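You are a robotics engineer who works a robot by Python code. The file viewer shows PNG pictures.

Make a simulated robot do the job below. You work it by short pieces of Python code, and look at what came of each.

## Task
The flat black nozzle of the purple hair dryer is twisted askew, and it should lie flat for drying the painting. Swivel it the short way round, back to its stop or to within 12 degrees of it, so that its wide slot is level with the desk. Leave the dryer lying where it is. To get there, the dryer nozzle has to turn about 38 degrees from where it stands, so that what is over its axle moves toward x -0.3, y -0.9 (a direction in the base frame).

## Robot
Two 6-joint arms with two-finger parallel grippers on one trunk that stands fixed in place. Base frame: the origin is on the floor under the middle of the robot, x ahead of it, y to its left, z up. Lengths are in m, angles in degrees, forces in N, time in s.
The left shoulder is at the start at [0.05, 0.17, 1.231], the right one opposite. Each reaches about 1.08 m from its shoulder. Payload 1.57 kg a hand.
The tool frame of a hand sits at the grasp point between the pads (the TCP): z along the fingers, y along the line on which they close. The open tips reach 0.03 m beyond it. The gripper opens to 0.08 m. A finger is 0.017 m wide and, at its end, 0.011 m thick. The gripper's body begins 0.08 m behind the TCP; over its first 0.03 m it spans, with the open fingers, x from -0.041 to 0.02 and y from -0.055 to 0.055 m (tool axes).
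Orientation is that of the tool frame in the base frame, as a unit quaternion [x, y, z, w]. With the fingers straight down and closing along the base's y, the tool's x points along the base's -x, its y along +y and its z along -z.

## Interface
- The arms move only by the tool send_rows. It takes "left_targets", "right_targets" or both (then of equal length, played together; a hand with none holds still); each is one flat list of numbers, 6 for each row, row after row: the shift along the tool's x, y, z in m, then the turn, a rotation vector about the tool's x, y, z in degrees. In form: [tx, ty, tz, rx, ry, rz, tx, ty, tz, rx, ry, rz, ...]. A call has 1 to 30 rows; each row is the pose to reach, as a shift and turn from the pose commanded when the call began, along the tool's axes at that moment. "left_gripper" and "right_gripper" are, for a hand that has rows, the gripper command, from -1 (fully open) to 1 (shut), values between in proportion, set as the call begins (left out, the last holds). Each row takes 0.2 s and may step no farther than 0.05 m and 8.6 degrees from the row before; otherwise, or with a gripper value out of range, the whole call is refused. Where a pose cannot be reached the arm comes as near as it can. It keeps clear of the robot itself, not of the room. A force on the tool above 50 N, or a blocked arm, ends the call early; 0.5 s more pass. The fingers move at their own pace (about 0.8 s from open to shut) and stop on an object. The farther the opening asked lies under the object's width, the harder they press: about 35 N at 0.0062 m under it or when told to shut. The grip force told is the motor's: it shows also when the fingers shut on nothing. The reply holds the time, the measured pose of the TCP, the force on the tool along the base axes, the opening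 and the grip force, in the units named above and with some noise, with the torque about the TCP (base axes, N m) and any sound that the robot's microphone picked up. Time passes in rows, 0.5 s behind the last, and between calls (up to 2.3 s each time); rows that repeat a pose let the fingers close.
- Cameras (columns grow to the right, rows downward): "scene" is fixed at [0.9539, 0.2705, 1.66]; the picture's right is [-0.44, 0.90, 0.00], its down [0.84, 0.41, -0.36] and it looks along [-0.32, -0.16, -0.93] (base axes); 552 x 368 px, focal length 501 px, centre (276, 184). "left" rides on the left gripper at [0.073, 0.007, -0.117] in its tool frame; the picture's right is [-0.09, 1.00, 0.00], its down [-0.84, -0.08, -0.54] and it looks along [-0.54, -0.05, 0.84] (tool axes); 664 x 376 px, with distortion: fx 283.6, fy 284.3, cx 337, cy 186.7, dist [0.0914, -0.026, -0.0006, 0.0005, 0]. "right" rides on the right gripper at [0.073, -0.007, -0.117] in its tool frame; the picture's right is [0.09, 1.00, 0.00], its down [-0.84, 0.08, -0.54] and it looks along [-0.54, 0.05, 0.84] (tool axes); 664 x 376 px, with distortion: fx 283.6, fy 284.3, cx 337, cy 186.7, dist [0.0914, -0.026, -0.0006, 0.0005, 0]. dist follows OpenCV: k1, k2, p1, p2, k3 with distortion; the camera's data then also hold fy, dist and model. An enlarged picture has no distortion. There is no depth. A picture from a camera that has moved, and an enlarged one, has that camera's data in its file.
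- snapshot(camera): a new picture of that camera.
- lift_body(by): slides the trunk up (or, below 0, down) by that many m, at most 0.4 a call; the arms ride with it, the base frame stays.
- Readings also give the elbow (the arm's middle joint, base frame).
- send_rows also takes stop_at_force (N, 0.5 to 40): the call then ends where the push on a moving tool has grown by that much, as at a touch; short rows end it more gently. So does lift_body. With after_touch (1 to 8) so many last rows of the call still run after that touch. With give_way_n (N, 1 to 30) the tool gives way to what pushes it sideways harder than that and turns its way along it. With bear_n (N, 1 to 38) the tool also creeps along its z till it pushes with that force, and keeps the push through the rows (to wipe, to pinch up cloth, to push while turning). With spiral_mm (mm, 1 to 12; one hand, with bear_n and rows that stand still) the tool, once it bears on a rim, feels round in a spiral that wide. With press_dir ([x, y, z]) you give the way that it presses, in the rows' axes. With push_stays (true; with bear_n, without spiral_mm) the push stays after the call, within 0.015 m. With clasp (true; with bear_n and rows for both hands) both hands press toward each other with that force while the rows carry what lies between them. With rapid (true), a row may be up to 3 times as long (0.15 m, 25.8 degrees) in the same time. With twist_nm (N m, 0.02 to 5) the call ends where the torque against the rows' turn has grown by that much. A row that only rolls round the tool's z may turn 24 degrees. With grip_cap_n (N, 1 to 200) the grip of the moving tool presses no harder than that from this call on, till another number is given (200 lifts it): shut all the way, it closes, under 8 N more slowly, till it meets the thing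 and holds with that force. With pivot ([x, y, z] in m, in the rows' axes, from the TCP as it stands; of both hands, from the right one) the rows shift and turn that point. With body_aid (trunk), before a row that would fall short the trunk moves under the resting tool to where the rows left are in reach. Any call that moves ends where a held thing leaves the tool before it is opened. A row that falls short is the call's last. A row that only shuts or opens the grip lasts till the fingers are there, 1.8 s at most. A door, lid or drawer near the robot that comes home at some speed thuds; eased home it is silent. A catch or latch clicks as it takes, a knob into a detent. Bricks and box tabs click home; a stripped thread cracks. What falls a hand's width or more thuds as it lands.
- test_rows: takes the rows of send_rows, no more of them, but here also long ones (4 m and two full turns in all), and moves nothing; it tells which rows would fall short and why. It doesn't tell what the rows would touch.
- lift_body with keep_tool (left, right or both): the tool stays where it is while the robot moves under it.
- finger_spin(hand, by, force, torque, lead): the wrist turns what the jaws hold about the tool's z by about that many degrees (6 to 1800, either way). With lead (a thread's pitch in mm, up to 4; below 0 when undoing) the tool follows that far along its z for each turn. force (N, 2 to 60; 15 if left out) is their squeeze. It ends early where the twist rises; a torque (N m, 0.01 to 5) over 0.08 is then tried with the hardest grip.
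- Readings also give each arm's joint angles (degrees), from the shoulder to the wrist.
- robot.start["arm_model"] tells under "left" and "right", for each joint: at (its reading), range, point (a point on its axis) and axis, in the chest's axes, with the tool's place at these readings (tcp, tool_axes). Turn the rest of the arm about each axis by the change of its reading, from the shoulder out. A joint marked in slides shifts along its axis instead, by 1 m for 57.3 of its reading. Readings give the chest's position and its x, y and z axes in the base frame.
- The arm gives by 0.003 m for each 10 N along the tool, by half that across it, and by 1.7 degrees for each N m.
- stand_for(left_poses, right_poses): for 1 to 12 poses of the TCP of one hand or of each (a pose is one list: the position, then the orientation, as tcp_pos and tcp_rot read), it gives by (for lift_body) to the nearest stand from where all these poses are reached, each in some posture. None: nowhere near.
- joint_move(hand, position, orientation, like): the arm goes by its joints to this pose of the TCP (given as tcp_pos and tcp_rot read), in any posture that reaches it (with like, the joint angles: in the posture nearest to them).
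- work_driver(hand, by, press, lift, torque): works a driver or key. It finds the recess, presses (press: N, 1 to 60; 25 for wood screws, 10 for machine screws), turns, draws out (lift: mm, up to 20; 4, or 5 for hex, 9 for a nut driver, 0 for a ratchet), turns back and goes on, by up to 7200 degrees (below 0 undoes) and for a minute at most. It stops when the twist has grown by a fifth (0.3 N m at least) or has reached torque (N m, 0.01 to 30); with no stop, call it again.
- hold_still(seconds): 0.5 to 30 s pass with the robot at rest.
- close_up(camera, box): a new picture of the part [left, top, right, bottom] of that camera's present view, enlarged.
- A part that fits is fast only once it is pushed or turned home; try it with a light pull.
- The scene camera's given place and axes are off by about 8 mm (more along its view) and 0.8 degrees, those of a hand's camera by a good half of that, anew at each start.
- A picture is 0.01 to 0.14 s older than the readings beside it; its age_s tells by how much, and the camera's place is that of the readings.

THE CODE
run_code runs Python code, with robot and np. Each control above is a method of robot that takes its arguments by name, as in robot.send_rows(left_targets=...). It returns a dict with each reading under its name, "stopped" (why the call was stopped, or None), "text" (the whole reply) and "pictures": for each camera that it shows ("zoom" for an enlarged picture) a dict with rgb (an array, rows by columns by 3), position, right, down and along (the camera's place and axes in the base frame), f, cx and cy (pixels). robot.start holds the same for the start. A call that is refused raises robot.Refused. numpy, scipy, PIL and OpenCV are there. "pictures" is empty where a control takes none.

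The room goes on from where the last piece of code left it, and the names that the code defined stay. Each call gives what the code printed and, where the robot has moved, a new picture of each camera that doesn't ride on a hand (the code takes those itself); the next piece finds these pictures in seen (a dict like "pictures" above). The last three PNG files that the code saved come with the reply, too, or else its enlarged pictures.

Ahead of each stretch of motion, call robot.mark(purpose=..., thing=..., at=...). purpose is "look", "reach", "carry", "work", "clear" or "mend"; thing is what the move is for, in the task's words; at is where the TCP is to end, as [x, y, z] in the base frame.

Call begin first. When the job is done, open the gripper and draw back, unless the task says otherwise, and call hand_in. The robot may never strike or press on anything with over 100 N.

Request:
begin()

```text
The code runs in /workdir/runs/start0.
time: 0.0
left_tcp_pos: [0.7948, 0.1691, 1.0077]
left_tcp_rot: [0.0, 1.0, -0.001, -0.001]
left_wrist_force: [-0.4, -0.7, -0.1]
left_torque: [0.03, 0.0, 0.02]
left_opening: 0.0803
left_grasp_force: 0.1
left_joint angles: [0.0, 0.0, 8.5, 11.1, 0.0, -90.0, 0.0]
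left_elbow: [0.694, 0.1708, 1.2313]
right_tcp_pos: [0.7945, -0.1699, 1.008]
right_tcp_rot: [0.0, 1.0, 0.0, 0.0]
right_wrist_force: [0.2, 0.8, 0.3]
right_torque: [-0.02, 0.01, 0.0]
right_opening: 0.0802
right_grasp_force: 0.2
right_joint angles: [0.0, 0.0, 10.3, 9.3, 0.0, -89.9, 0.0]
right_elbow: [0.6899, -0.1678, 1.2317]
trunk travel left (down, up): [-0.736, 0.234]
chest position: [0.0022, 0.0003, 1.2304]
chest axes: [[1.0, 0.0, -0.0018], [0.0, 1.0, 0.0], [0.0018, 0.0, 1.0]]
at 0 s; pictures: scene
```

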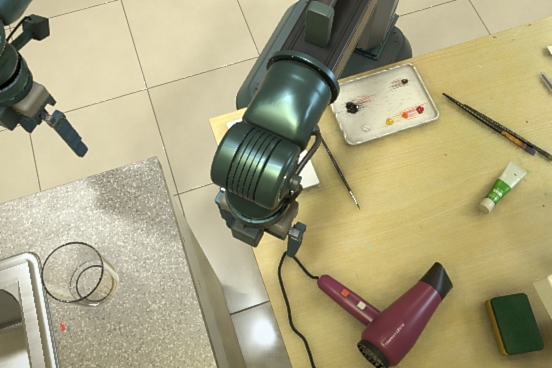

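```python
from PIL import Image
import json
print({k:(v if k not in('pictures',) else None) for k,v in robot.start.items() if k!='text'})
p=robot.start['pictures']['scene']
print({k:v for k,v in p.items() if k!='rgb'})
def save(pic,name,scale=1):
    im=Image.fromarray(pic['rgb'].astype('uint8'))
    if scale!=1: im=im.resize((int(im.width*scale),int(im.height*scale)),Image.LANCZOS)
    im.save(name)
z=robot.close_up(camera='scene',box=[390,240,480,320])
print(z['text'])
zs1=z['pictures']['zoom']
print({k:v for k,v in zs1.items() if k!='rgb'},zs1['rgb'].shape)
save(zs1,'z1.png')
z2=robot.close_up(camera='scene',box=[290,230,500,368])
zs2=z2['pictures']['zoom']
save(zs2,'z2.png')
l=robot.snapshot(camera='left')
save(l['pictures']['left'],'l0.png',1.5)
```

```text
{'stopped': None, 'time': 0.0, 'left_tcp_pos': [0.7948, 0.1691, 1.0077], 'left_tcp_rot': [0.0, 1.0, -0.001, -0.001], 'left_wrist_force': [-0.4, -0.7, -0.1], 'left_torque': [0.03, 0.0, 0.02], 'left_opening': 0.0803, 'left_grasp_force': 0.1, 'left_joint angles': [0.0, 0.0, 8.5, 11.1, 0.0, -90.0, 0.0], 'left_elbow': [0.694, 0.1708, 1.2313], 'right_tcp_pos': [0.7945, -0.1699, 1.008], 'right_tcp_rot': [0.0, 1.0, 0.0, 0.0], 'right_wrist_force': [0.2, 0.8, 0.3], 'right_torque': [-0.02, 0.01, 0.0], 'right_opening': 0.0802, 'right_grasp_force': 0.2, 'right_joint angles': [0.0, 0.0, 10.3, 9.3, 0.0, -89.9, 0.0], 'right_elbow': [0.6899, -0.1678, 1.2317], 'trunk travel left (down, up)': [-0.736, 0.234], 'chest position': [0.0022, 0.0003, 1.2304], 'chest axes': [[1.0, 0.0, -0.0018], [0.0, 1.0, 0.0], [0.0018, 0.0, 1.0]], 'pictures': None, 'arm_model': {'left': {'at': [0.0, 0.0, 8.49, 11.08, 0.0, -89.96, 0.0], 'range': [[-107.0, 107.0], [0.0, 0.0], [0.0, 14.0], [0.0, 14.0], [-164.0, 164.0], [-115.0, 115.0], [-172.0, 172.0]], 'point':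 [[0.048, 0.17, -0.1092], [0.0478, 0.17, 0.0008], [0.4761, 0.17, 0.0016], [0.6894, 0.17, 0.002], [0.6894, 0.17, 0.002], [0.7894, 0.17, 0.0021], [0.7896, 0.17, -0.0629]], 'axis': [[-0.0018, 0.0, 1.0], [0.0, 0.0, 0.0], [1.0, 0.0, 0.0018], [1.0, 0.0, 0.0018], [-1.0, 0.0, -0.0018], [0.0, -1.0, -0.0001], [-0.0025, -0.0001, 1.0]], 'slides': [False, False, True, True, False, False, False], 'tcp': [0.79, 0.17, -0.2179], 'tool_axes': [[-1.0, 0.0, -0.0025], [0.0, 1.0, 0.0001], [0.0025, 0.0001, -1.0]]}, 'right': {'at': [0.01, 0.01, 10.26, 9.3, 0.01, -89.91, -0.01], 'range': [[-107.0, 107.0], [0.0, 0.0], [0.0, 14.0], [0.0, 14.0], [-164.0, 164.0], [-115.0, 115.0], [-172.0, 172.0]], 'point': [[0.048, -0.17, -0.1092], [0.0478, -0.17, 0.0008], [0.507, -0.17, 0.0016], [0.6893, -0.1701, 0.002], [0.6893, -0.1701, 0.002], [0.7893, -0.1701, 0.0021], [0.7895, -0.1701, -0.0629]], 'axis': [[0.0018, 0.0, -1.0], [0.0, 0.0, 0.0], [1.0, -0.0001, 0.0018], [1.0, -0.0001, 0.0018], [1.0, -0.0001, 0.0018], [-0.0001, -1.0, -0.0002], [0.0033, 0.0002, -1.0]], 'slides': [False, False, True, True, False, False, False], 'tcp': [0.79, -0.17, -0.2179], 'tool_axes': [[-1.0, -0.0001, -0.0033], [-0.0001, 1.0, 0.0002], [0.0033, 0.0002, -1.0]]}}}
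{'position': array([0.9539, 0.2705, 1.66  ]), 'right': array([-0.4383,  0.8988,  0.    ]), 'down': array([ 0.8388,  0.409 , -0.3594]), 'along': array([-0.323 , -0.1575, -0.9332]), 'f': 500.8, 'cx': 276.0, 'cy': 184.0, 'age_s': 0.026}
4.60 times; it has an f, cx and cy of its own
{'position': array([0.9539, 0.2705, 1.66  ]), 'right': array([-0.4383,  0.8988,  0.    ]), 'down': array([ 0.8388,  0.409 , -0.3594]), 'along': array([-0.323 , -0.1575, -0.9332]), 'f': 2303.9, 'cx': -455.4, 'cy': -257.6, 'age_s': 0.026} (368, 552, 3)
at 0 s; pictures: z1.png, z2.png, l0.png
```

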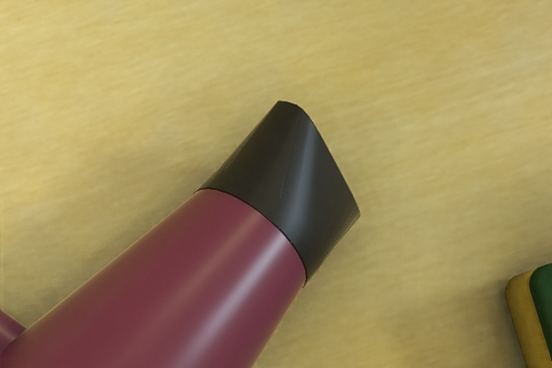

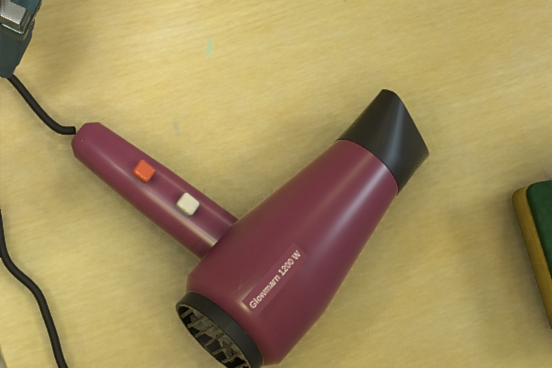

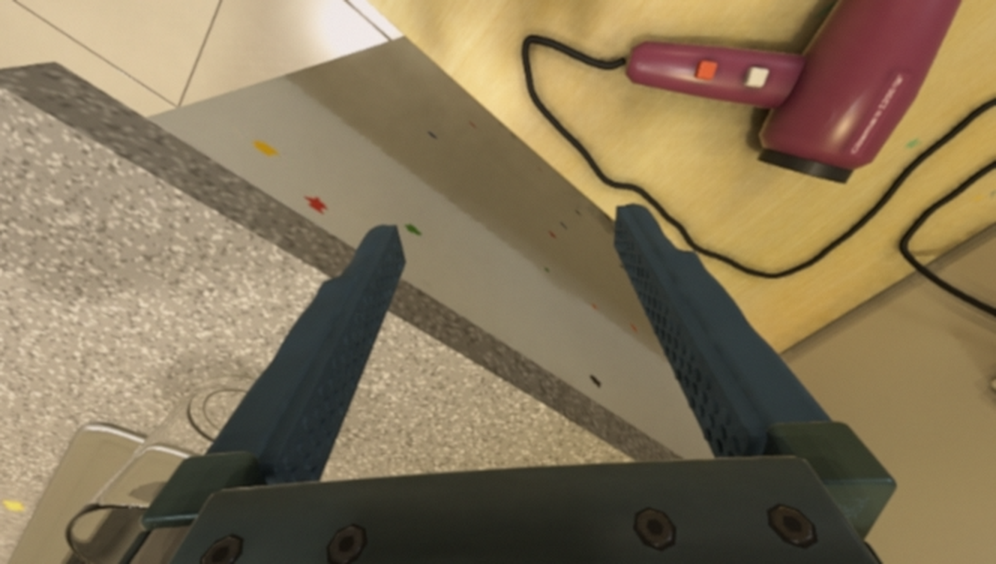

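```python
import cv2
from scipy.spatial.transform import Rotation as R
l0=l['pictures']['left']
print({k:v for k,v in l0.items() if k!='rgb'})
save(robot.start['pictures']['scene'],'s0.png',2.5)
r=robot.snapshot(camera='right')
save(r['pictures']['right'],'r0.png',1.5)
zl=robot.close_up(camera='left',box=[400,0,664,150])
zl0=zl['pictures']['zoom']
print({k:v for k,v in zl0.items() if k!='rgb'},zl0['rgb'].shape)
save(zl0,'zl0.png',1.5)
```

```text
{'position': array([0.7204, 0.1765, 1.1266]), 'right': array([ 9.270e-02,  9.956e-01, -4.000e-04]), 'down': array([ 0.8374, -0.0777,  0.5411]), 'along': array([ 0.5387, -0.0506, -0.8409]), 'f': 283.6, 'cx': 337.0, 'cy': 186.7, 'fy': 284.3, 'dist': array([ 0.0914, -0.026 , -0.0006,  0.0005,  0.    ]), 'model': 'radial', 'age_s': 0.047}
{'position': array([0.7204, 0.1765, 1.1266]), 'right': array([ 9.270e-02,  9.956e-01, -4.000e-04]), 'down': array([ 0.8374, -0.0777,  0.5411]), 'along': array([ 0.5387, -0.0506, -0.8409]), 'f': 733.6, 'cx': -140.7, 'cy': 464.3, 'age_s': 0.047} (377, 664, 3)
at 0 s; pictures: s0.png, r0.png, zl0.png
```

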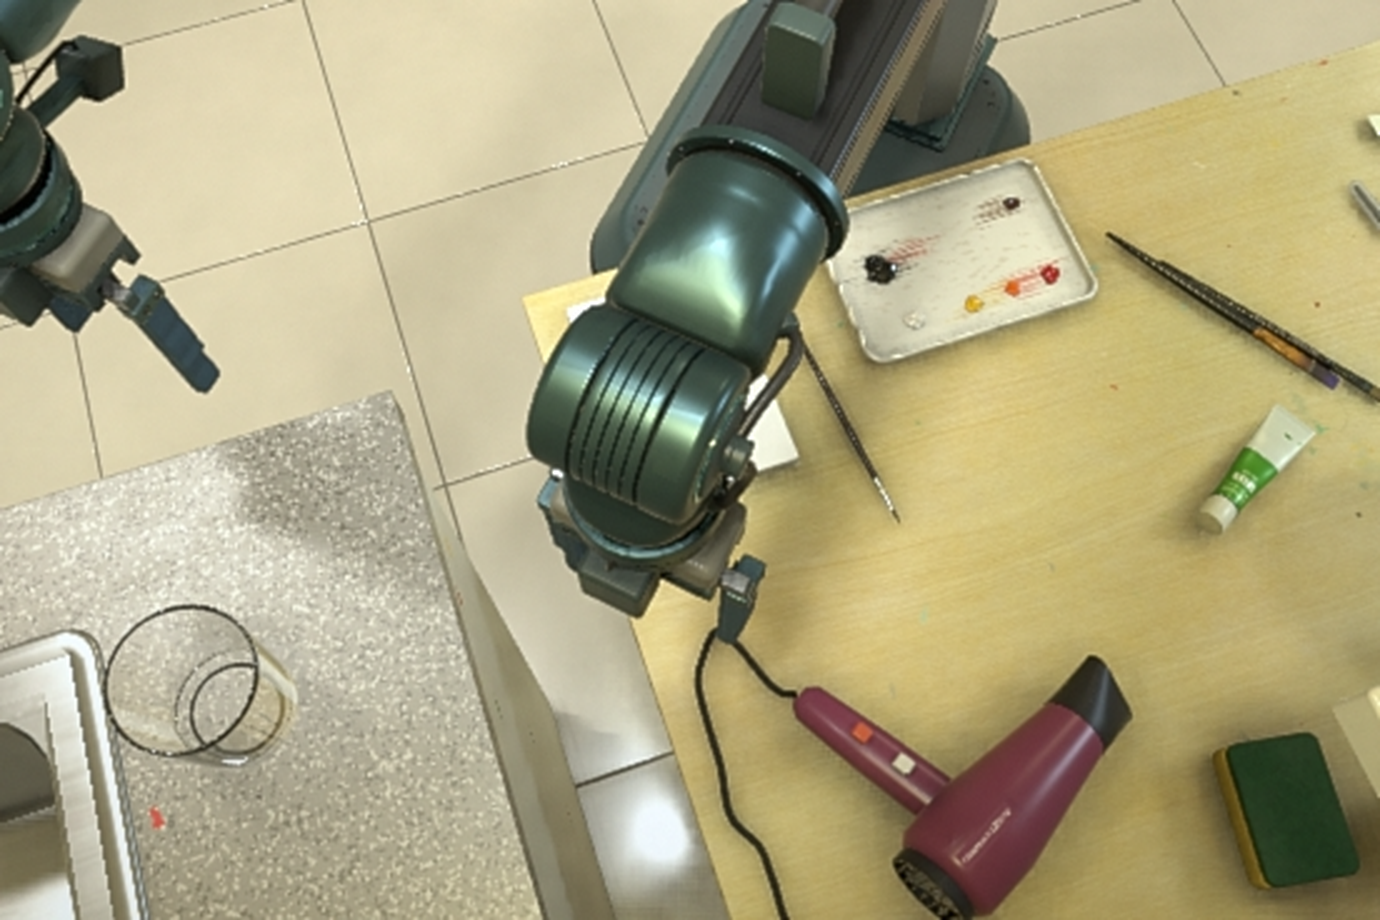

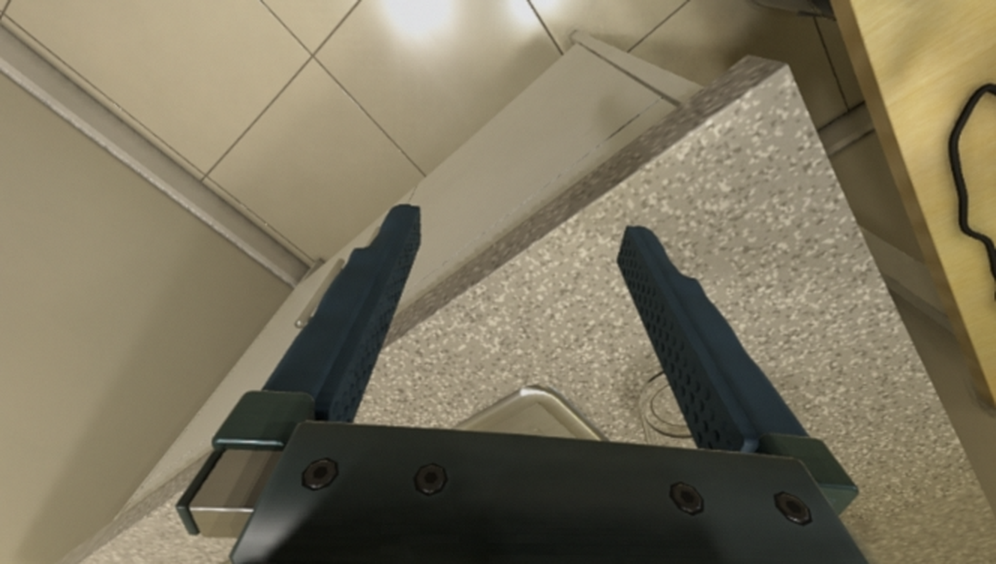

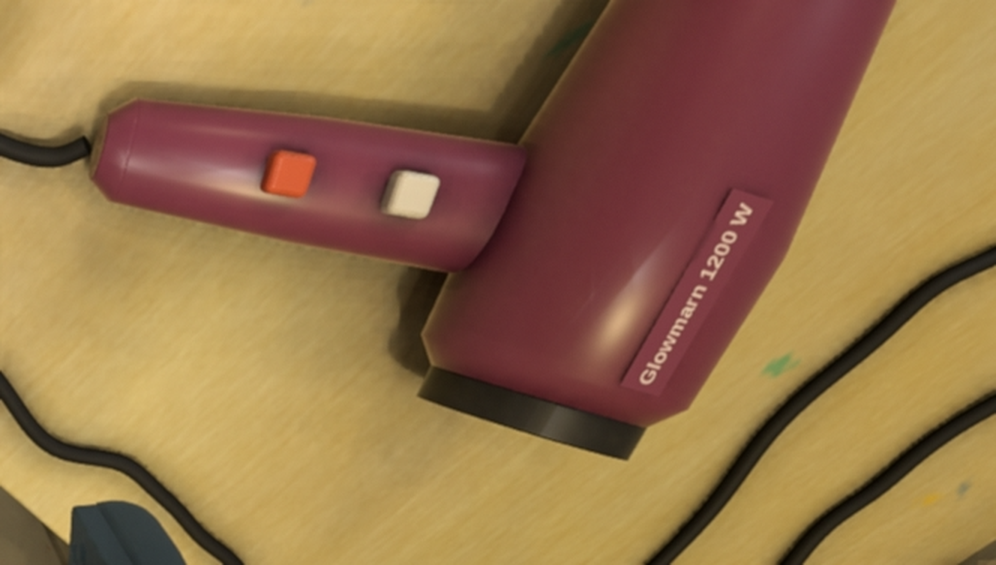

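```python
def ray(p,u,v):
    if 'dist' in p and p.get('dist') is not None:
        K=np.array([[p['f'],0,p['cx']],[0,p.get('fy',p['f']),p['cy']],[0,0,1]])
        x,y=cv2.undistortPoints(np.array([[[u,v]]],float),K,np.array(p['dist'],float))[0,0]
    else:
        x=(u-p['cx'])/p['f'];y=(v-p['cy'])/p['f']
    d=np.array(p['along'])+x*np.array(p['right'])+y*np.array(p['down'])
    return np.array(p['position']),d/np.linalg.norm(d)
def tri(*rs):
    A=np.zeros((3,3));b=np.zeros(3)
    for o,d in rs:
        M=np.eye(3)-np.outer(d,d);A+=M;b+=M@o
    x=np.linalg.solve(A,b)
    return x,[float(np.linalg.norm(np.cross(x-o,d))) for o,d in rs]
def atz(p,u,v,z):
    o,d=ray(p,u,v);return o+d*(z-o[2])/d[2]
def proj(p,X):
    X=np.atleast_2d(X)-np.array(p['position'])
    c=np.stack([X@np.array(p['right']),X@np.array(p['down']),X@np.array(p['along'])],1)
    if 'dist' in p and p.get('dist') is not None:
        K=np.array([[p['f'],0,p['cx']],[0,p.get('fy',p['f']),p['cy']],[0,0,1]])
        return cv2.projectPoints(c,np.zeros(3),np.zeros(3),K,np.array(p['dist'],float))[0][:,0]
    return np.stack([p['f']*c[:,0]/c[:,2]+p['cx'],p['f']*c[:,1]/c[:,2]+p['cy']],1)
np.set_printoptions(precision=4,suppress=True)
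for n,a,b in [('orange',(144,170),(292,173)),('white',(188,204),(414,194)),('G',(253,305),(647,380)),('W',(297,254),(743,210)),('cord',(74,131),(88,148))]:
    print(n,tri(ray(zs2,*a),ray(zl0,b[0]/1.5,b[1]/1.5)))
s0=robot.start['pictures']['scene']
print('cord bend',tri(ray(s0,718/2.5,634/2.5),ray(l0,530/1.5,40/1.5)))
for z in (0.76,0.78,0.8):
    print(z,[atz(zs1,*uv,z) for uv in [(278,101),(360,215),(198,190),(305,287)]])
```

```text
orange (array([0.7784, 0.3179, 0.7758]), [0.0005526935906305021, 0.0005526935906306834])
white (array([0.7867, 0.3524, 0.7795]), [0.00046557533734273906, 0.0004655753373425231])
G (array([0.8334, 0.4068, 0.8207]), [0.0009589819941448394, 0.0009589819941444369])
W (array([0.7919, 0.4217, 0.8143]), [0.000522600393157756, 0.0005226003931574411])
cord (array([0.7698, 0.2651, 0.7489]), [0.000781464289628363, 0.0007814642896281773])
cord bend (array([0.7496, 0.1937, 0.7302]), [0.0006375933668880815, 0.0006375933668879718])
0.76 [array([0.6519, 0.4454, 0.76  ]), array([0.6803, 0.489 , 0.76  ]), array([0.6988, 0.4292, 0.76  ]), array([0.7158, 0.479 , 0.76  ])]
0.78 [array([0.6586, 0.4416, 0.78  ]), array([0.6864, 0.4842, 0.78  ]), array([0.7044, 0.4257, 0.78  ]), array([0.7211, 0.4743, 0.78  ])]
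0.8 [array([0.6653, 0.4377, 0.8   ]), array([0.6925, 0.4793, 0.8   ]), array([0.7101, 0.4221, 0.8   ]), array([0.7264, 0.4697, 0.8   ])]
at 0 s; pictures: none, as the robot has not moved
```

```python
r0=r['pictures']['right']
print('counter corner',tri(ray(s0,392/2.5,392/2.5),ray(l0,55/1.5,62/1.5),ray(r0,785/1.5,65/1.5)))
cz=tri(ray(s0,392/2.5,392/2.5),ray(l0,55/1.5,62/1.5),ray(r0,785/1.5,65/1.5))[0][2]
print('counter edge',atz(s0,0,508/2.5,cz),atz(s0,540/2.5,919/2.5,cz),atz(r0,392/1.5,345/1.5,cz))
print('red spot',tri(ray(s0,157/2.5,820/2.5),ray(l0,15/1.5,505/1.5)))
for n,uv in dict(deskcorner=(524,297),deskedge=(1380,42),deskedge2=(735,919),tube=(1215,515),tube2=(1300,415),sponge=(1218,750),sponge2=(1312,735),box=(1335,705),brush=(897,520),tray=(1095,295)).items():
    print(n,atz(s0,uv[0]/2.5,uv[1]/2.5,0.728))
for dz in (0.02,0.04,0.06,0.1,0.2):
    t=robot.test_rows(left_targets=[0,0,dz,0,0,0])
    print(dz,t['text'])
z=robot.close_up(camera='scene',box=[390,246,482,307])
zs3=z['pictures']['zoom'];save(zs3,'z3.png',2)
z=robot.close_up(camera='scene',box=[440,180,552,368])
save(z['pictures']['zoom'],'z4.png',2)
```

```text
counter corner (array([ 0.7341, -0.0473,  0.8944]), [0.011038715742944594, 0.010061355549658582, 0.005106582440144894])
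counter edge [ 0.9141 -0.2446  0.8944] [0.9805 0.1877 0.8944] [ 0.9314 -0.2383  0.8944]
red spot (array([ 0.9738, -0.0563,  0.9769]), [0.06761247466030162, 0.06761247466030158])
deskcorner [ 0.5606 -0.0764  0.728 ]
deskedge [-0.0141  0.5012  0.728 ]
deskedge2 [0.9266 0.2922 0.728 ]
tube [0.4924 0.5036 0.728 ]
tube2 [0.38   0.5396 0.728 ]
sponge [0.6664 0.5605 0.728 ]
sponge2 [0.6256 0.6194 0.728 ]
box [0.5967 0.6286 0.728 ]
brush [0.6055 0.281  0.728 ]
tray [0.3486 0.354  0.728 ]
0.02 left hand would fall short: row 1 (row 1: the arm can't take that pose from this posture; short by 0.02 m and 0.0 degrees; no clear posture reaches the last pose from here; with body_aid the robot looks for a place from which the rows are in reach)
0.04 left hand would fall short: row 1 (row 1: the arm can't take that pose from this posture; short by 0.039 m and 0.0 degrees; no clear posture reaches the last pose from here; with body_aid the robot looks for a place from which the rows are in reach)
0.06 left hand would fall short: row 1 (row 1: the arm can't take that pose from this posture; short by 0.06 m and 0.0 degrees; no clear posture reaches the last pose from here; with body_aid the robot looks for a place from which the rows are in reach)
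0.1 left hand would fall short: row 1 (row 1: the arm can't take that pose from this posture; short by 0.099 m and 0.0 degrees; the last pose is in reach with the trunk moved by -0.1 m; with body_aid the robot looks for a place from which the rows are in reach)
0.2 left hand would fall short: row 1 (row 1: the arm can't take that pose from this posture; short by 0.199 m and 0.0 degrees; the last pose is in reach with the trunk moved by -0.2 m; with body_aid the robot looks for a place from which the rows are in reach)
at 0 s; pictures: scene, z3.png, z4.png
```

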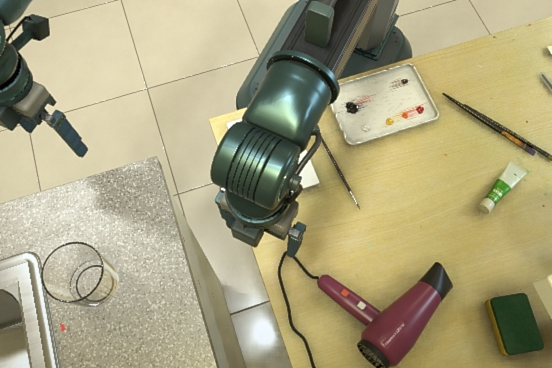

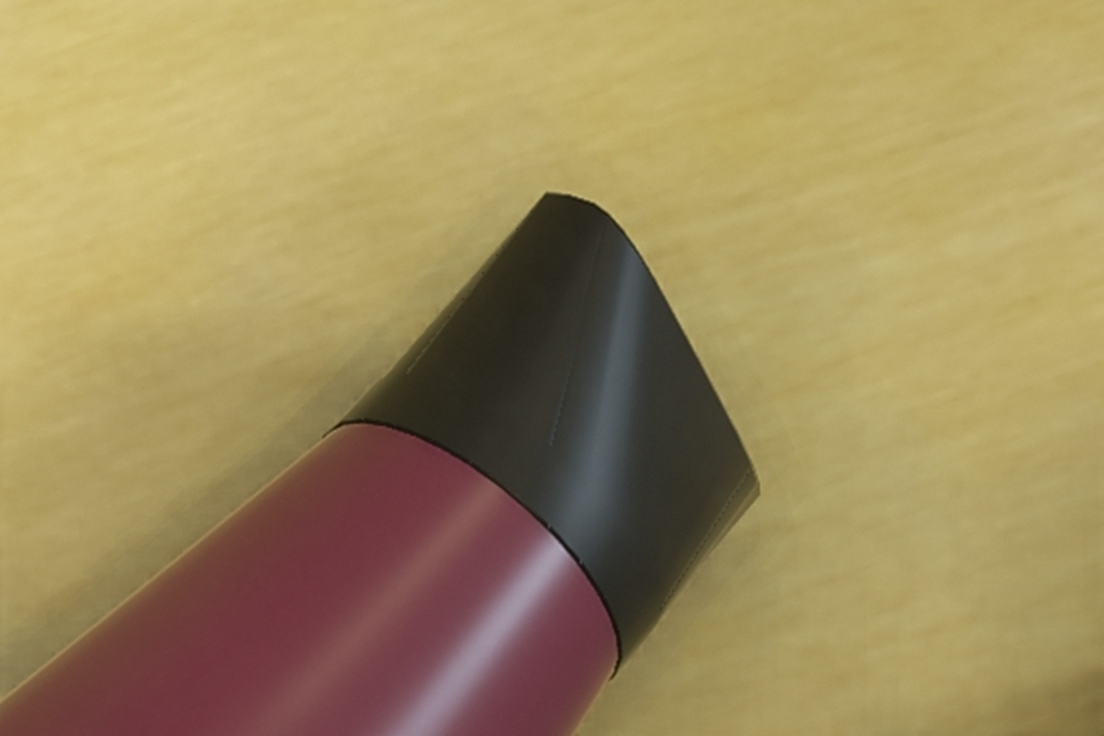

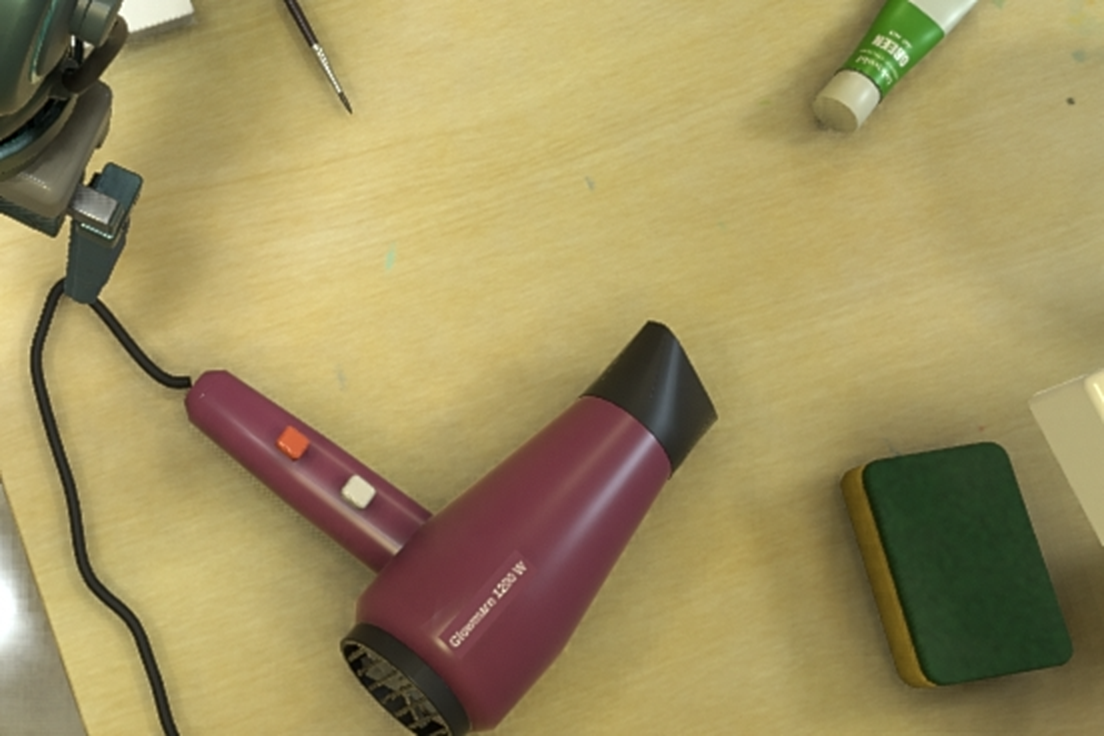

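```python
for dz in (0.002,0.005,0.01,0.02,0.04,0.1):
    t=robot.test_rows(left_targets=[0,0,dz,0,0,0],right_targets=[0,0,dz,0,0,0])
    print(dz,t['text'])
print(t)
for dz in (0.002,0.005,0.01):
    t=robot.test_rows(left_targets=[0,0,dz,0,0,0])
    print('L',dz,t['text'])
for an in (5,10,20,38):
    t=robot.test_rows(left_targets=[0,0,0,an,0,0])
    print('rot',an,t['text'])
print(robot.stand_for(left_poses=[[0.69,0.45,0.79,0,1,0,0]]))
print(robot.stand_for(left_poses=[[0.69,0.45,0.79,0,1,0,0],[0.69,0.45,0.80,0,1,0,0]]))
print(robot.stand_for(left_poses=[[0.69,0.45,0.79,0,1,0,0],[0.69,0.45,0.83,0,1,0,0]]))
```

```text
0.002 every row is in reach
0.005 left hand would fall short: row 1 (row 1: the arm can't take that pose from this posture; short by 0.005 m and 0.0 degrees; no clear posture reaches the last pose from here; with body_aid the robot looks for a place from which the rows are in reach)
right hand would fall short: row 1 (row 1: the arm can't take that pose from this posture; short by 0.005 m and 0.0 degrees; no clear posture reaches the last pose from here; with body_aid the robot looks for a place from which the rows are in reach)
0.01 left hand would fall short: row 1 (row 1: the arm can't take that pose from this posture; short by 0.01 m and 0.0 degrees; no clear posture reaches the last pose from here; with body_aid the robot looks for a place from which the rows are in reach)
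right hand would fall short: row 1 (row 1: the arm can't take that pose from this posture; short by 0.01 m and 0.0 degrees; no clear posture reaches the last pose from here; with body_aid the robot looks for a place from which the rows are in reach)
0.02 left hand would fall short: row 1 (row 1: the arm can't take that pose from this posture; short by 0.02 m and 0.0 degrees; no clear posture reaches the last pose from here; with body_aid the robot looks for a place from which the rows are in reach)
right hand would fall short: row 1 (row 1: the arm can't take that pose from this posture; short by 0.02 m and 0.0 degrees; no clear posture reaches the last pose from here; with body_aid the robot looks for a place from which the rows are in reach)
0.04 left hand would fall short: row 1 (row 1: the arm can't take that pose from this posture; short by 0.039 m and 0.0 degrees; no clear posture reaches the last pose from here; with body_aid the robot looks for a place from which the rows are in reach)
right hand would fall short: row 1 (row 1: the arm can't take that pose from this posture; short by 0.039 m and 0.0 degrees; no clear posture reaches the last pose from here; with body_aid the robot looks for a place from which the rows are in reach)
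0.1 left hand would fall short: row 1 (row 1: the arm can't take that pose from this posture; short by 0.099 m and 0.0 degrees; the last pose is in reach with the trunk moved by -0.1 m; with body_aid the robot looks for a place from which the rows are in reach)
right hand would fall short: row 1 (row 1: the arm can't take that pose from this posture; short by 0.099 m and 0.0 degrees; the last pose is in reach with the trunk moved by -0.1 m; with body_aid the robot looks for a place from which the rows are in reach)
{'stopped': None, 'text': "left hand would fall short: row 1 (row 1: the arm can't take that pose from this posture; short by 0.099 m and 0.0 degrees; the last pose is in reach with the trunk moved by -0.1 m; with body_aid the robot looks for a place from which the rows are in reach)\nright hand would fall short: row 1 (row 1: the arm can't take that pose from this posture; short by 0.099 m and 0.0 degrees; the last pose is in reach with the trunk moved by -0.1 m; with body_aid the robot looks for a place from which the rows are in reach)", 'left hand would fall short': "row 1 (row 1: the arm can't take that pose from this posture; short by 0.099 m and 0.0 degrees; the last pose is in reach with the trunk moved by -0.1 m; with body_aid the robot looks for a place from which the rows are in reach)", 'right hand would fall short': "row 1 (row 1: the arm can't take that pose from this posture; short by 0.099 m and 0.0 degrees; the last pose is in reach with the trunk moved by -0.1 m; with body_aid the robot looks for a place from which the rows are in reach)", 'pictures': {}}
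L 0.002 every row is in reach
L 0.005 left hand would fall short: row 1 (row 1: the arm can't take that pose from this posture; short by 0.005 m and 0.0 degrees; no clear posture reaches the last pose from here; with body_aid the robot looks for a place from which the rows are in reach)
L 0.01 left hand would fall short: row 1 (row 1: the arm can't take that pose from this posture; short by 0.01 m and 0.0 degrees; no clear posture reaches the last pose from here; with body_aid the robot looks for a place from which the rows are in reach)
rot 5 every row is in reach
rot 10 every row is in reach
rot 20 left hand would fall short: row 1 (row 1: the arm can't take that pose from this posture; short by 0.001 m and 14.0 degrees; no clear posture reaches the last pose from here; it does with the tool turned by [15.0, 0.0, 0.0] degrees about the base axes; with body_aid the robot looks for a place from which the rows are in reach)
rot 38 left hand would fall short: row 1 (row 1: the arm can't take that pose from this posture; short by 0.002 m and 31.0 degrees; no clear posture reaches the last pose from here; with body_aid the robot looks for a place from which the rows are in reach)
{'stopped': None, 'text': 'by: None', 'by': None, 'pictures': {}}
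{'stopped': None, 'text': 'by: None', 'by': None, 'pictures': {}}
{'stopped': None, 'text': 'by: None', 'by': None, 'pictures': {}}
at 0 s; pictures: scene
```

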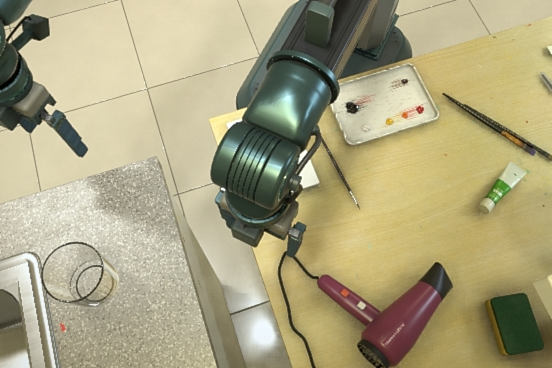

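```python
ez=np.array([0,0,1.])
az=np.radians(160.5)
a=np.array([np.cos(az),np.sin(az),0]); s=np.cross(a,ez)
print(a,s)
def toolR(phi,theta,a=a):
    s=np.cross(a,ez);s/=np.linalg.norm(s);n=np.cross(s,a)
    ph=np.radians(phi)
    zt=-np.cos(ph)*n-np.sin(ph)*a; xt=np.cos(ph)*a-np.sin(ph)*n
    M=np.stack([xt,s,zt],1)
    return R.from_rotvec(-a*np.radians(theta))*R.from_matrix(M)
def rows(p0,R0,poses):
    out=[]
    for p,Rr in poses:
        out+=list(R0.inv().apply(np.array(p)-p0))+list(np.degrees((R0.inv()*Rr).as_rotvec()))
    return [float(x) for x in out]
def ease(n):
    t=np.arange(1,n+1)/n
    return 0.5-0.5*np.cos(np.pi*t)
def state(rep,h): return np.array(rep[h+'_tcp_pos']),R.from_quat(rep[h+'_tcp_rot'])
LW=0.22
pL,RL=state(robot.start,'left');pR,RR=state(robot.start,'right')
Rg=toolR(30,-19)
G=np.array([0.688,0.459,0.772])
zt=Rg.as_matrix()[:,2]
tcp_g=G-0.018*zt
Wg=tcp_g-LW*zt
print('grasp tcp',tcp_g,'wrist',Wg)
W0=pL-LW*RL.as_matrix()[:,2]
def plan1(drop,n=14):
    PL=[];PR=[]
    dR=(RL.inv()*Rg).as_rotvec()
    for e in ease(n):
        Rr=RL*R.from_rotvec(dR*e)
        W=W0+(np.array([Wg[0],Wg[1],W0[2]-drop])-W0)*e
        PL.append((W+LW*Rr.as_matrix()[:,2],Rr))
        PR.append((pR+(np.array([0.62,-0.25,pR[2]-drop])-pR)*e,RR))
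    return PL,PR
PL,PR=plan1(0)
print(robot.test_rows(left_targets=rows(pL,RL,PL),right_targets=rows(pR,RR,PR))['text'])
print(PL[-1][0],np.abs(np.diff(np.array(rows(pL,RL,PL)).reshape(-1,6),axis=0)).max(0))
print(proj(s0,[[0.62,-0.25,0.72],[0.62,-0.25,0.95],Wg]))
```

```text
[-0.9426  0.3338  0.    ] [ 0.3338  0.9426 -0.    ]
grasp tcp [0.6812 0.4668 0.7867] wrist [0.5982 0.562  0.9669]
every row is in reach
[0.6812 0.4668 1.0476] [0.0127 0.033  0.0058 2.5874 2.9266 1.5536]
[[125.1188 111.1946]
 [ 87.1267  44.2967]
 [568.3631 232.9616]]
at 0 s; pictures: scene
```

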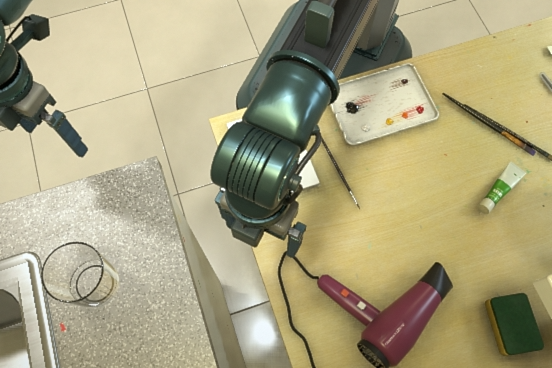

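```python
PL,PR=plan1(0.03,12)
robot.mark(purpose='reach',thing='dryer nozzle',at=[float(x) for x in PL[-1][0]])
rep=robot.send_rows(left_targets=rows(pL,RL,PL),right_targets=rows(pR,RR,PR))
print(rep['text'])
print(PL[-1][0],PL[-1][1].as_quat(),PR[-1][0])
l1=robot.snapshot(camera='left')['pictures']['left'];save(l1,'l1.png',1.5)
```

```text
time: 1.1
left_tcp_pos: [0.7887, 0.1908, 1.0088]
left_tcp_rot: [0.007, 1.0, -0.014, 0.015]
left_wrist_force: [0.6, 0.5, 0.1]
left_torque: [0.02, 0.02, 0.0]
left_opening: 0.0803
left_grasp_force: 0.0
left_joint angles: [2.1, 0.0, 8.2, 10.7, 1.7, -88.3, -2.9]
left_elbow: [0.6797, 0.1929, 1.2316]
right_tcp_pos: [0.7872, -0.1737, 1.0083]
right_tcp_rot: [0.0, 1.0, 0.0, -0.001]
right_wrist_force: [0.6, 0.5, 0.6]
right_torque: [0.03, 0.03, -0.02]
right_opening: 0.0802
right_grasp_force: 0.0
right_joint angles: [0.2, 0.0, 10.1, 9.1, 0.0, -90.0, -0.2]
right_elbow: [0.6831, -0.172, 1.2338]
right hand out of reach, approached as far as the arm can: row 2 (row 2: the arm can't take that pose from this posture; short by 0.006 m and 0.0 degrees)
left joints allow a turn about the tool's z of: [0.0, 0.0]
right joints allow a turn about the tool's z of: [170.0, -170.0]
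trunk travel left (down, up): [-0.736, 0.234]
chest position: [0.0022, 0.0003, 1.2304]
chest axes: [[1.0, -0.0001, -0.0018], [0.0001, 1.0, 0.0], [0.0018, 0.0, 1.0]]
[0.6812 0.4668 1.0176] [ 0.1192  0.9462 -0.2004  0.2246] [ 0.62  -0.25   0.978]
at 1 s; pictures: scene, l1.png
```

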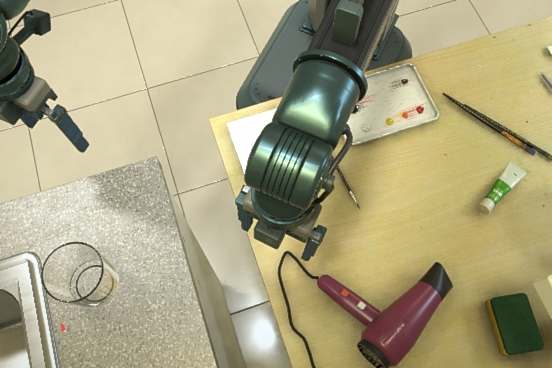

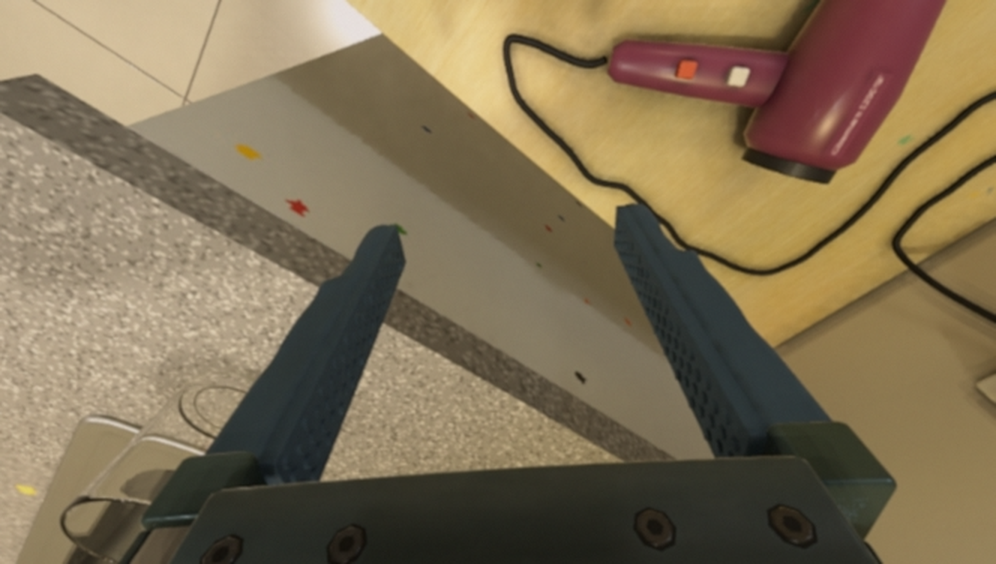

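```python
pL,RL=state(rep,'left');pR,RR=state(rep,'right')
Rg=toolR(45,-19)
zt=Rg.as_matrix()[:,2]
tcp_g=G-0.018*zt
Wg=tcp_g-LW*zt
W0=pL-LW*RL.as_matrix()[:,2]
print('grasp tcp',tcp_g,'wrist',Wg,W0)
PL,PR=plan1(0,12)
t=robot.test_rows(left_targets=rows(pL,RL,PL),right_targets=rows(pR,RR,PR))['text'];print(t)
print(np.abs(np.diff(np.array(rows(pL,RL,PL)).reshape(-1,6),axis=0)).max(0))
if t.startswith('every'):
    robot.mark(purpose='reach',thing='dryer nozzle',at=[float(x) for x in PL[-1][0]])
    rep=robot.send_rows(left_targets=rows(pL,RL,PL),right_targets=rows(pR,RR,PR))
    print(rep['text'])
    print(PL[-1][0],PL[-1][1].as_quat(),PR[-1][0])
    l2=robot.snapshot(camera='left')['pictures']['left'];save(l2,'l2.png',1.5)
    r2=robot.snapshot(camera='right')['pictures']['right'];save(r2,'r2.png',1.5)
```

```text
grasp tcp [0.6774 0.4672 0.784 ] wrist [0.5477 0.5668 0.9311] [0.7821 0.197  1.2286]
left hand would fall short: row 5, 6 (row 5: the arm can't take that pose from this posture; short by 0.012 m and 2.0 degrees; another posture of the arm reaches the last pose; with body_aid the robot looks for a place from which the rows are in reach)
[0.0148 0.035  0.0132 3.0563 5.0737 1.3317]
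at 1 s; pictures: scene
```

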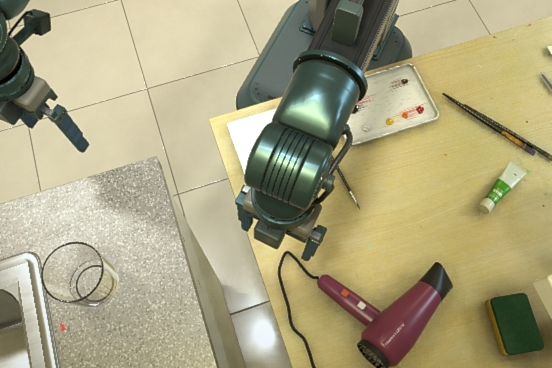

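```python
am=robot.start['arm_model']
chest=np.array(rep['chest position']);CA=np.array(rep['chest axes']).T
def fk(q,h='left',chest=chest):
    m=am[h];T=np.eye(4)
    for i in range(7):
        ax=np.array(m['axis'][i],float);pt=np.array(m['point'][i]);d=np.radians(q[i]-m['at'][i])
        if np.linalg.norm(ax)<0.5: continue
        ax/=np.linalg.norm(ax);Ti=np.eye(4)
        if m['slides'][i]: Ti[:3,3]=ax*d
        else:
            Ti[:3,:3]=R.from_rotvec(ax*d).as_matrix();Ti[:3,3]=pt-Ti[:3,:3]@pt
        T=T@Ti
    p=T[:3,:3]@np.array(m['tcp'])+T[:3,3];M=T[:3,:3]@np.array(m['tool_axes']).T
    return chest+CA@p,R.from_matrix(CA@M)
print(fk(rep['left_joint angles'])[0],rep['left_tcp_pos'])
from scipy.optimize import least_squares
def ik(p,Rr,q0):
    def f(x):
        q=[x[0],0,x[1],x[1],x[2],x[3],x[4]]
        pp,RR_=fk(q,chest=chest+ez*x[5])
        return np.r_[(pp-p)*10,(Rr.inv()*RR_).as_rotvec()]
    return least_squares(f,q0).x
x=np.array([2,9.5,2,-88,-3,0])
for p,Rr in PL:
    x=ik(p,Rr,x);print(x)
for n in (13,14,16,18,20):
    PL,PR=plan1(0,n)
    print(n,robot.test_rows(left_targets=rows(pL,RL,PL),right_targets=rows(pR,RR,PR))['text'])
```

```text
[0.7862 0.1907 1.0113] [0.7887, 0.1908, 1.0088]
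[  2.6034   9.4191   2.1408 -87.726   -3.6143  -0.0025]
[  4.1181   9.1151   3.5616 -85.9451  -5.7177  -0.0025]
[  6.6189   8.6622   6.0728 -83.3095  -9.2532  -0.0025]
[ 10.0424   8.1325   9.8156 -80.302  -14.2122  -0.0025]
[ 14.2506   7.6089  14.8299 -77.5314 -20.4583  -0.0025]
[ 19.0017   7.1676  20.9101 -75.5963 -27.6094  -0.0025]
[ 23.9475   6.86    27.5324 -74.8765 -34.9986  -0.0025]
[ 28.6744   6.6997  33.9668 -75.359  -41.8247  -0.0025]
[ 32.7766   6.6621  39.5237 -76.6435 -47.4279  -0.0025]
[ 35.9239   6.6962  43.7276 -78.1354 -51.4609  -0.0025]
[ 37.8926   6.7456  46.3233 -79.2782 -53.8483  -0.0025]
[ 38.5614   6.7673  47.1988 -79.7015 -54.6338  -0.0025]
13 left hand would fall short: row 5, 6 (row 5: the arm can't take that pose from this posture; short by 0.011 m and 2.0 degrees; another posture of the arm reaches the last pose; with body_aid the robot looks for a place from which the rows are in reach)
14 left hand would fall short: row 5, 6 (row 5: the arm can't take that pose from this posture; short by 0.01 m and 2.0 degrees; another posture of the arm reaches the last pose; with body_aid the robot looks for a place from which the rows are in reach)
16 left hand would fall short: row 5, 6 (row 5: the arm can't take that pose from this posture; short by 0.012 m and 2.0 degrees; another posture of the arm reaches the last pose; with body_aid the robot looks for a place from which the rows are in reach)
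18 left hand would fall short: row 5, 6 (row 5: the arm can't take that pose from this posture; short by 0.009 m and 1.0 degrees; another posture of the arm reaches the last pose; with body_aid the robot looks for a place from which the rows are in reach)
20 every row is in reach
at 1 s; pictures: scene
```

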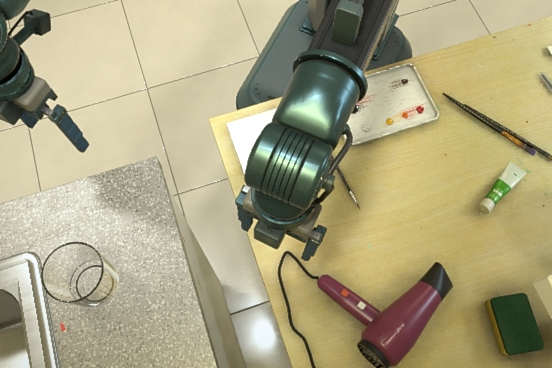

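```python
for n in (10,12,15,17,19,20,22,24):
    PL,PR=plan1(0,n)
    print(n,robot.test_rows(left_targets=rows(pL,RL,PL))['text'][:130])
PL,PR=plan1(0,12)
for k in range(1,13):
    print('first',k,robot.test_rows(left_targets=rows(pL,RL,PL[:k]))['text'][:130])
    print('only',k,robot.test_rows(left_targets=rows(pL,RL,PL[k-1:k]))['text'][:130])
for dz in (-0.004,-0.003,-0.002,-0.001,0.001,0.002,0.003,0.004):
    PL,PR=plan1(dz,12)
    print('dz',dz,robot.test_rows(left_targets=rows(pL,RL,PL))['text'][:130])
```

```text
10 left hand would fall short: row 5, 6 (row 5: the arm can't take that pose from this posture; short by 0.012 m and 2.0 degrees; ano
12 left hand would fall short: row 5, 6 (row 5: the arm can't take that pose from this posture; short by 0.012 m and 2.0 degrees; ano
15 left hand would fall short: row 5, 6 (row 5: the arm can't take that pose from this posture; short by 0.013 m and 2.0 degrees; ano
17 left hand would fall short: row 5, 6 (row 5: the arm can't take that pose from this posture; short by 0.01 m and 2.0 degrees; anot
19 left hand would fall short: row 5, 6 (row 5: the arm can't take that pose from this posture; short by 0.009 m and 1.0 degrees; ano
20 every row is in reach
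22 every row is in reach
24 every row is in reach
first 1 every row is in reach
only 1 every row is in reach
first 2 every row is in reach
only 2 every row is in reach
first 3 every row is in reach
only 3 every row is in reach
first 4 every row is in reach
only 4 every row is in reach
first 5 left hand would fall short: row 5 (row 5: the arm can't take that pose from this posture; short by 0.012 m and 2.0 degrees; no cle
only 5 every row is in reach
first 6 left hand would fall short: row 5, 6 (row 5: the arm can't take that pose from this posture; short by 0.012 m and 2.0 degrees; no 
only 6 left hand would fall short: row 1 (row 1: the arm can't take that pose from this posture; short by 0.098 m and 16.0 degrees; no cl
first 7 left hand would fall short: row 5, 6 (row 5: the arm can't take that pose from this posture; short by 0.012 m and 2.0 degrees; no 
only 7 left hand would fall short: row 1 (row 1: the arm can't take that pose from this posture; short by 0.163 m and 26.0 degrees; no cl
first 8 left hand would fall short: row 5, 6 (row 5: the arm can't take that pose from this posture; short by 0.012 m and 2.0 degrees; no 
only 8 left hand would fall short: row 1 (row 1: the arm can't take that pose from this posture; short by 0.202 m and 31.0 degrees; no cl
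first 9 left hand would fall short: row 5, 6 (row 5: the arm can't take that pose from this posture; short by 0.012 m and 2.0 degrees; ano
only 9 left hand would fall short: row 1 (row 1: the arm can't take that pose from this posture; short by 0.236 m and 36.0 degrees; anoth
first 10 left hand would fall short: row 5, 6 (row 5: the arm can't take that pose from this posture; short by 0.012 m and 2.0 degrees; ano
only 10 left hand would fall short: row 1 (row 1: the arm can't take that pose from this posture; short by 0.268 m and 41.0 degrees; anoth
first 11 left hand would fall short: row 5, 6 (row 5: the arm can't take that pose from this posture; short by 0.012 m and 2.0 degrees; ano
only 11 left hand would fall short: row 1 (row 1: the arm can't take that pose from this posture; short by 0.286 m and 44.0 degrees; anoth
first 12 left hand would fall short: row 5, 6 (row 5: the arm can't take that pose from this posture; short by 0.012 m and 2.0 degrees; ano
only 12 left hand would fall short: row 1 (row 1: the arm can't take that pose from this posture; short by 0.292 m and 44.0 degrees; anoth
dz -0.004 every row is in reach
dz -0.003 every row is in reach
dz -0.002 every row is in reach
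dz -0.001 every row is in reach
dz 0.001 left hand would fall short: row 5, 6, 7, 9 (row 5: the arm can't take that pose from this posture; short by 0.024 m and 4.0 degree
dz 0.002 left hand would fall short: row 5, 6, 7, 8, 9, 10, 11, 12 (row 5: the arm can't take that pose from this posture; short by 0.036 m
dz 0.003 left hand would fall short: row 3, 4, 5, 6, 7, 8, 9, 10, 11, 12 (row 3: the arm can't take that pose from this posture; short by 0
dz 0.004 left hand would fall short: row 3, 4, 5, 6, 7, 8, 9, 10, 11, 12 (row 3: the arm can't take that pose from this posture; short by 0
at 1 s; pictures: scene
```

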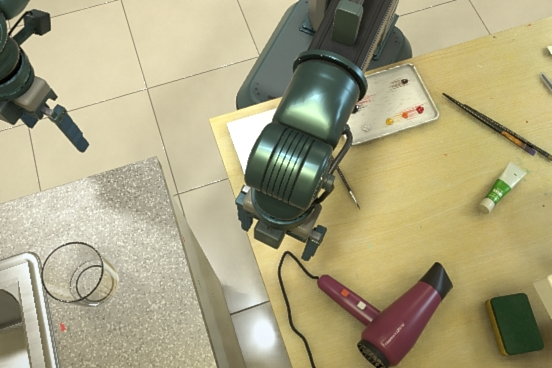

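```python
PL,_=plan1(-0.002,12);_,PR=plan1(-0.001,12)
t=robot.test_rows(left_targets=rows(pL,RL,PL),right_targets=rows(pR,RR,PR))['text'];print(t)
if t.startswith('every'):
    robot.mark(purpose='reach',thing='dryer nozzle',at=[float(x) for x in PL[-1][0]])
    rep=robot.send_rows(left_targets=rows(pL,RL,PL),right_targets=rows(pR,RR,PR))
    print(rep['text'])
    print(PL[-1][0],PL[-1][1].as_quat(),PR[-1][0])
    l2=robot.snapshot(camera='left')['pictures']['left'];save(l2,'l2.png',1.5)
    r2=robot.snapshot(camera='right')['pictures']['right'];save(r2,'r2.png',1.5)
```

```text
every row is in reach
time: 4.6
left_tcp_pos: [0.6753, 0.4668, 1.0823]
left_tcp_rot: [0.094, 0.909, -0.217, 0.345]
left_wrist_force: [0.2, -0.4, 0.7]
left_torque: [-0.02, -0.01, 0.02]
left_opening: 0.0803
left_grasp_force: 0.1
left_joint angles: [38.7, 0.0, 5.5, 7.9, 47.3, -80.1, -54.9]
left_elbow: [0.4658, 0.5017, 1.2278]
right_tcp_pos: [0.6197, -0.2487, 1.0089]
right_tcp_rot: [0.0, 1.0, 0.0, -0.001]
right_wrist_force: [0.6, 0.6, -0.4]
right_torque: [-0.03, 0.02, 0.0]
right_opening: 0.0802
right_grasp_force: 0.1
right_joint angles: [7.9, 0.0, 5.4, 4.5, 0.0, -90.0, -8.0]
right_elbow: [0.5206, -0.2334, 1.2328]
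left joints allow a turn about the tool's z of: [110.0, -220.0]
right joints allow a turn about the tool's z of: [180.0, -160.0]
trunk travel left (down, up): [-0.736, 0.234]
chest position: [0.0005, 0.0014, 1.2301]
chest axes: [[1.0, 0.0, -0.0012], [0.0, 1.0, -0.0005], [0.0012, 0.0005, 1.0]]
[0.6774 0.4672 1.0835] [ 0.0921  0.9087 -0.2142  0.3462] [ 0.62   -0.25    1.0093]
at 5 s; pictures: scene, l2.png, r2.png
```

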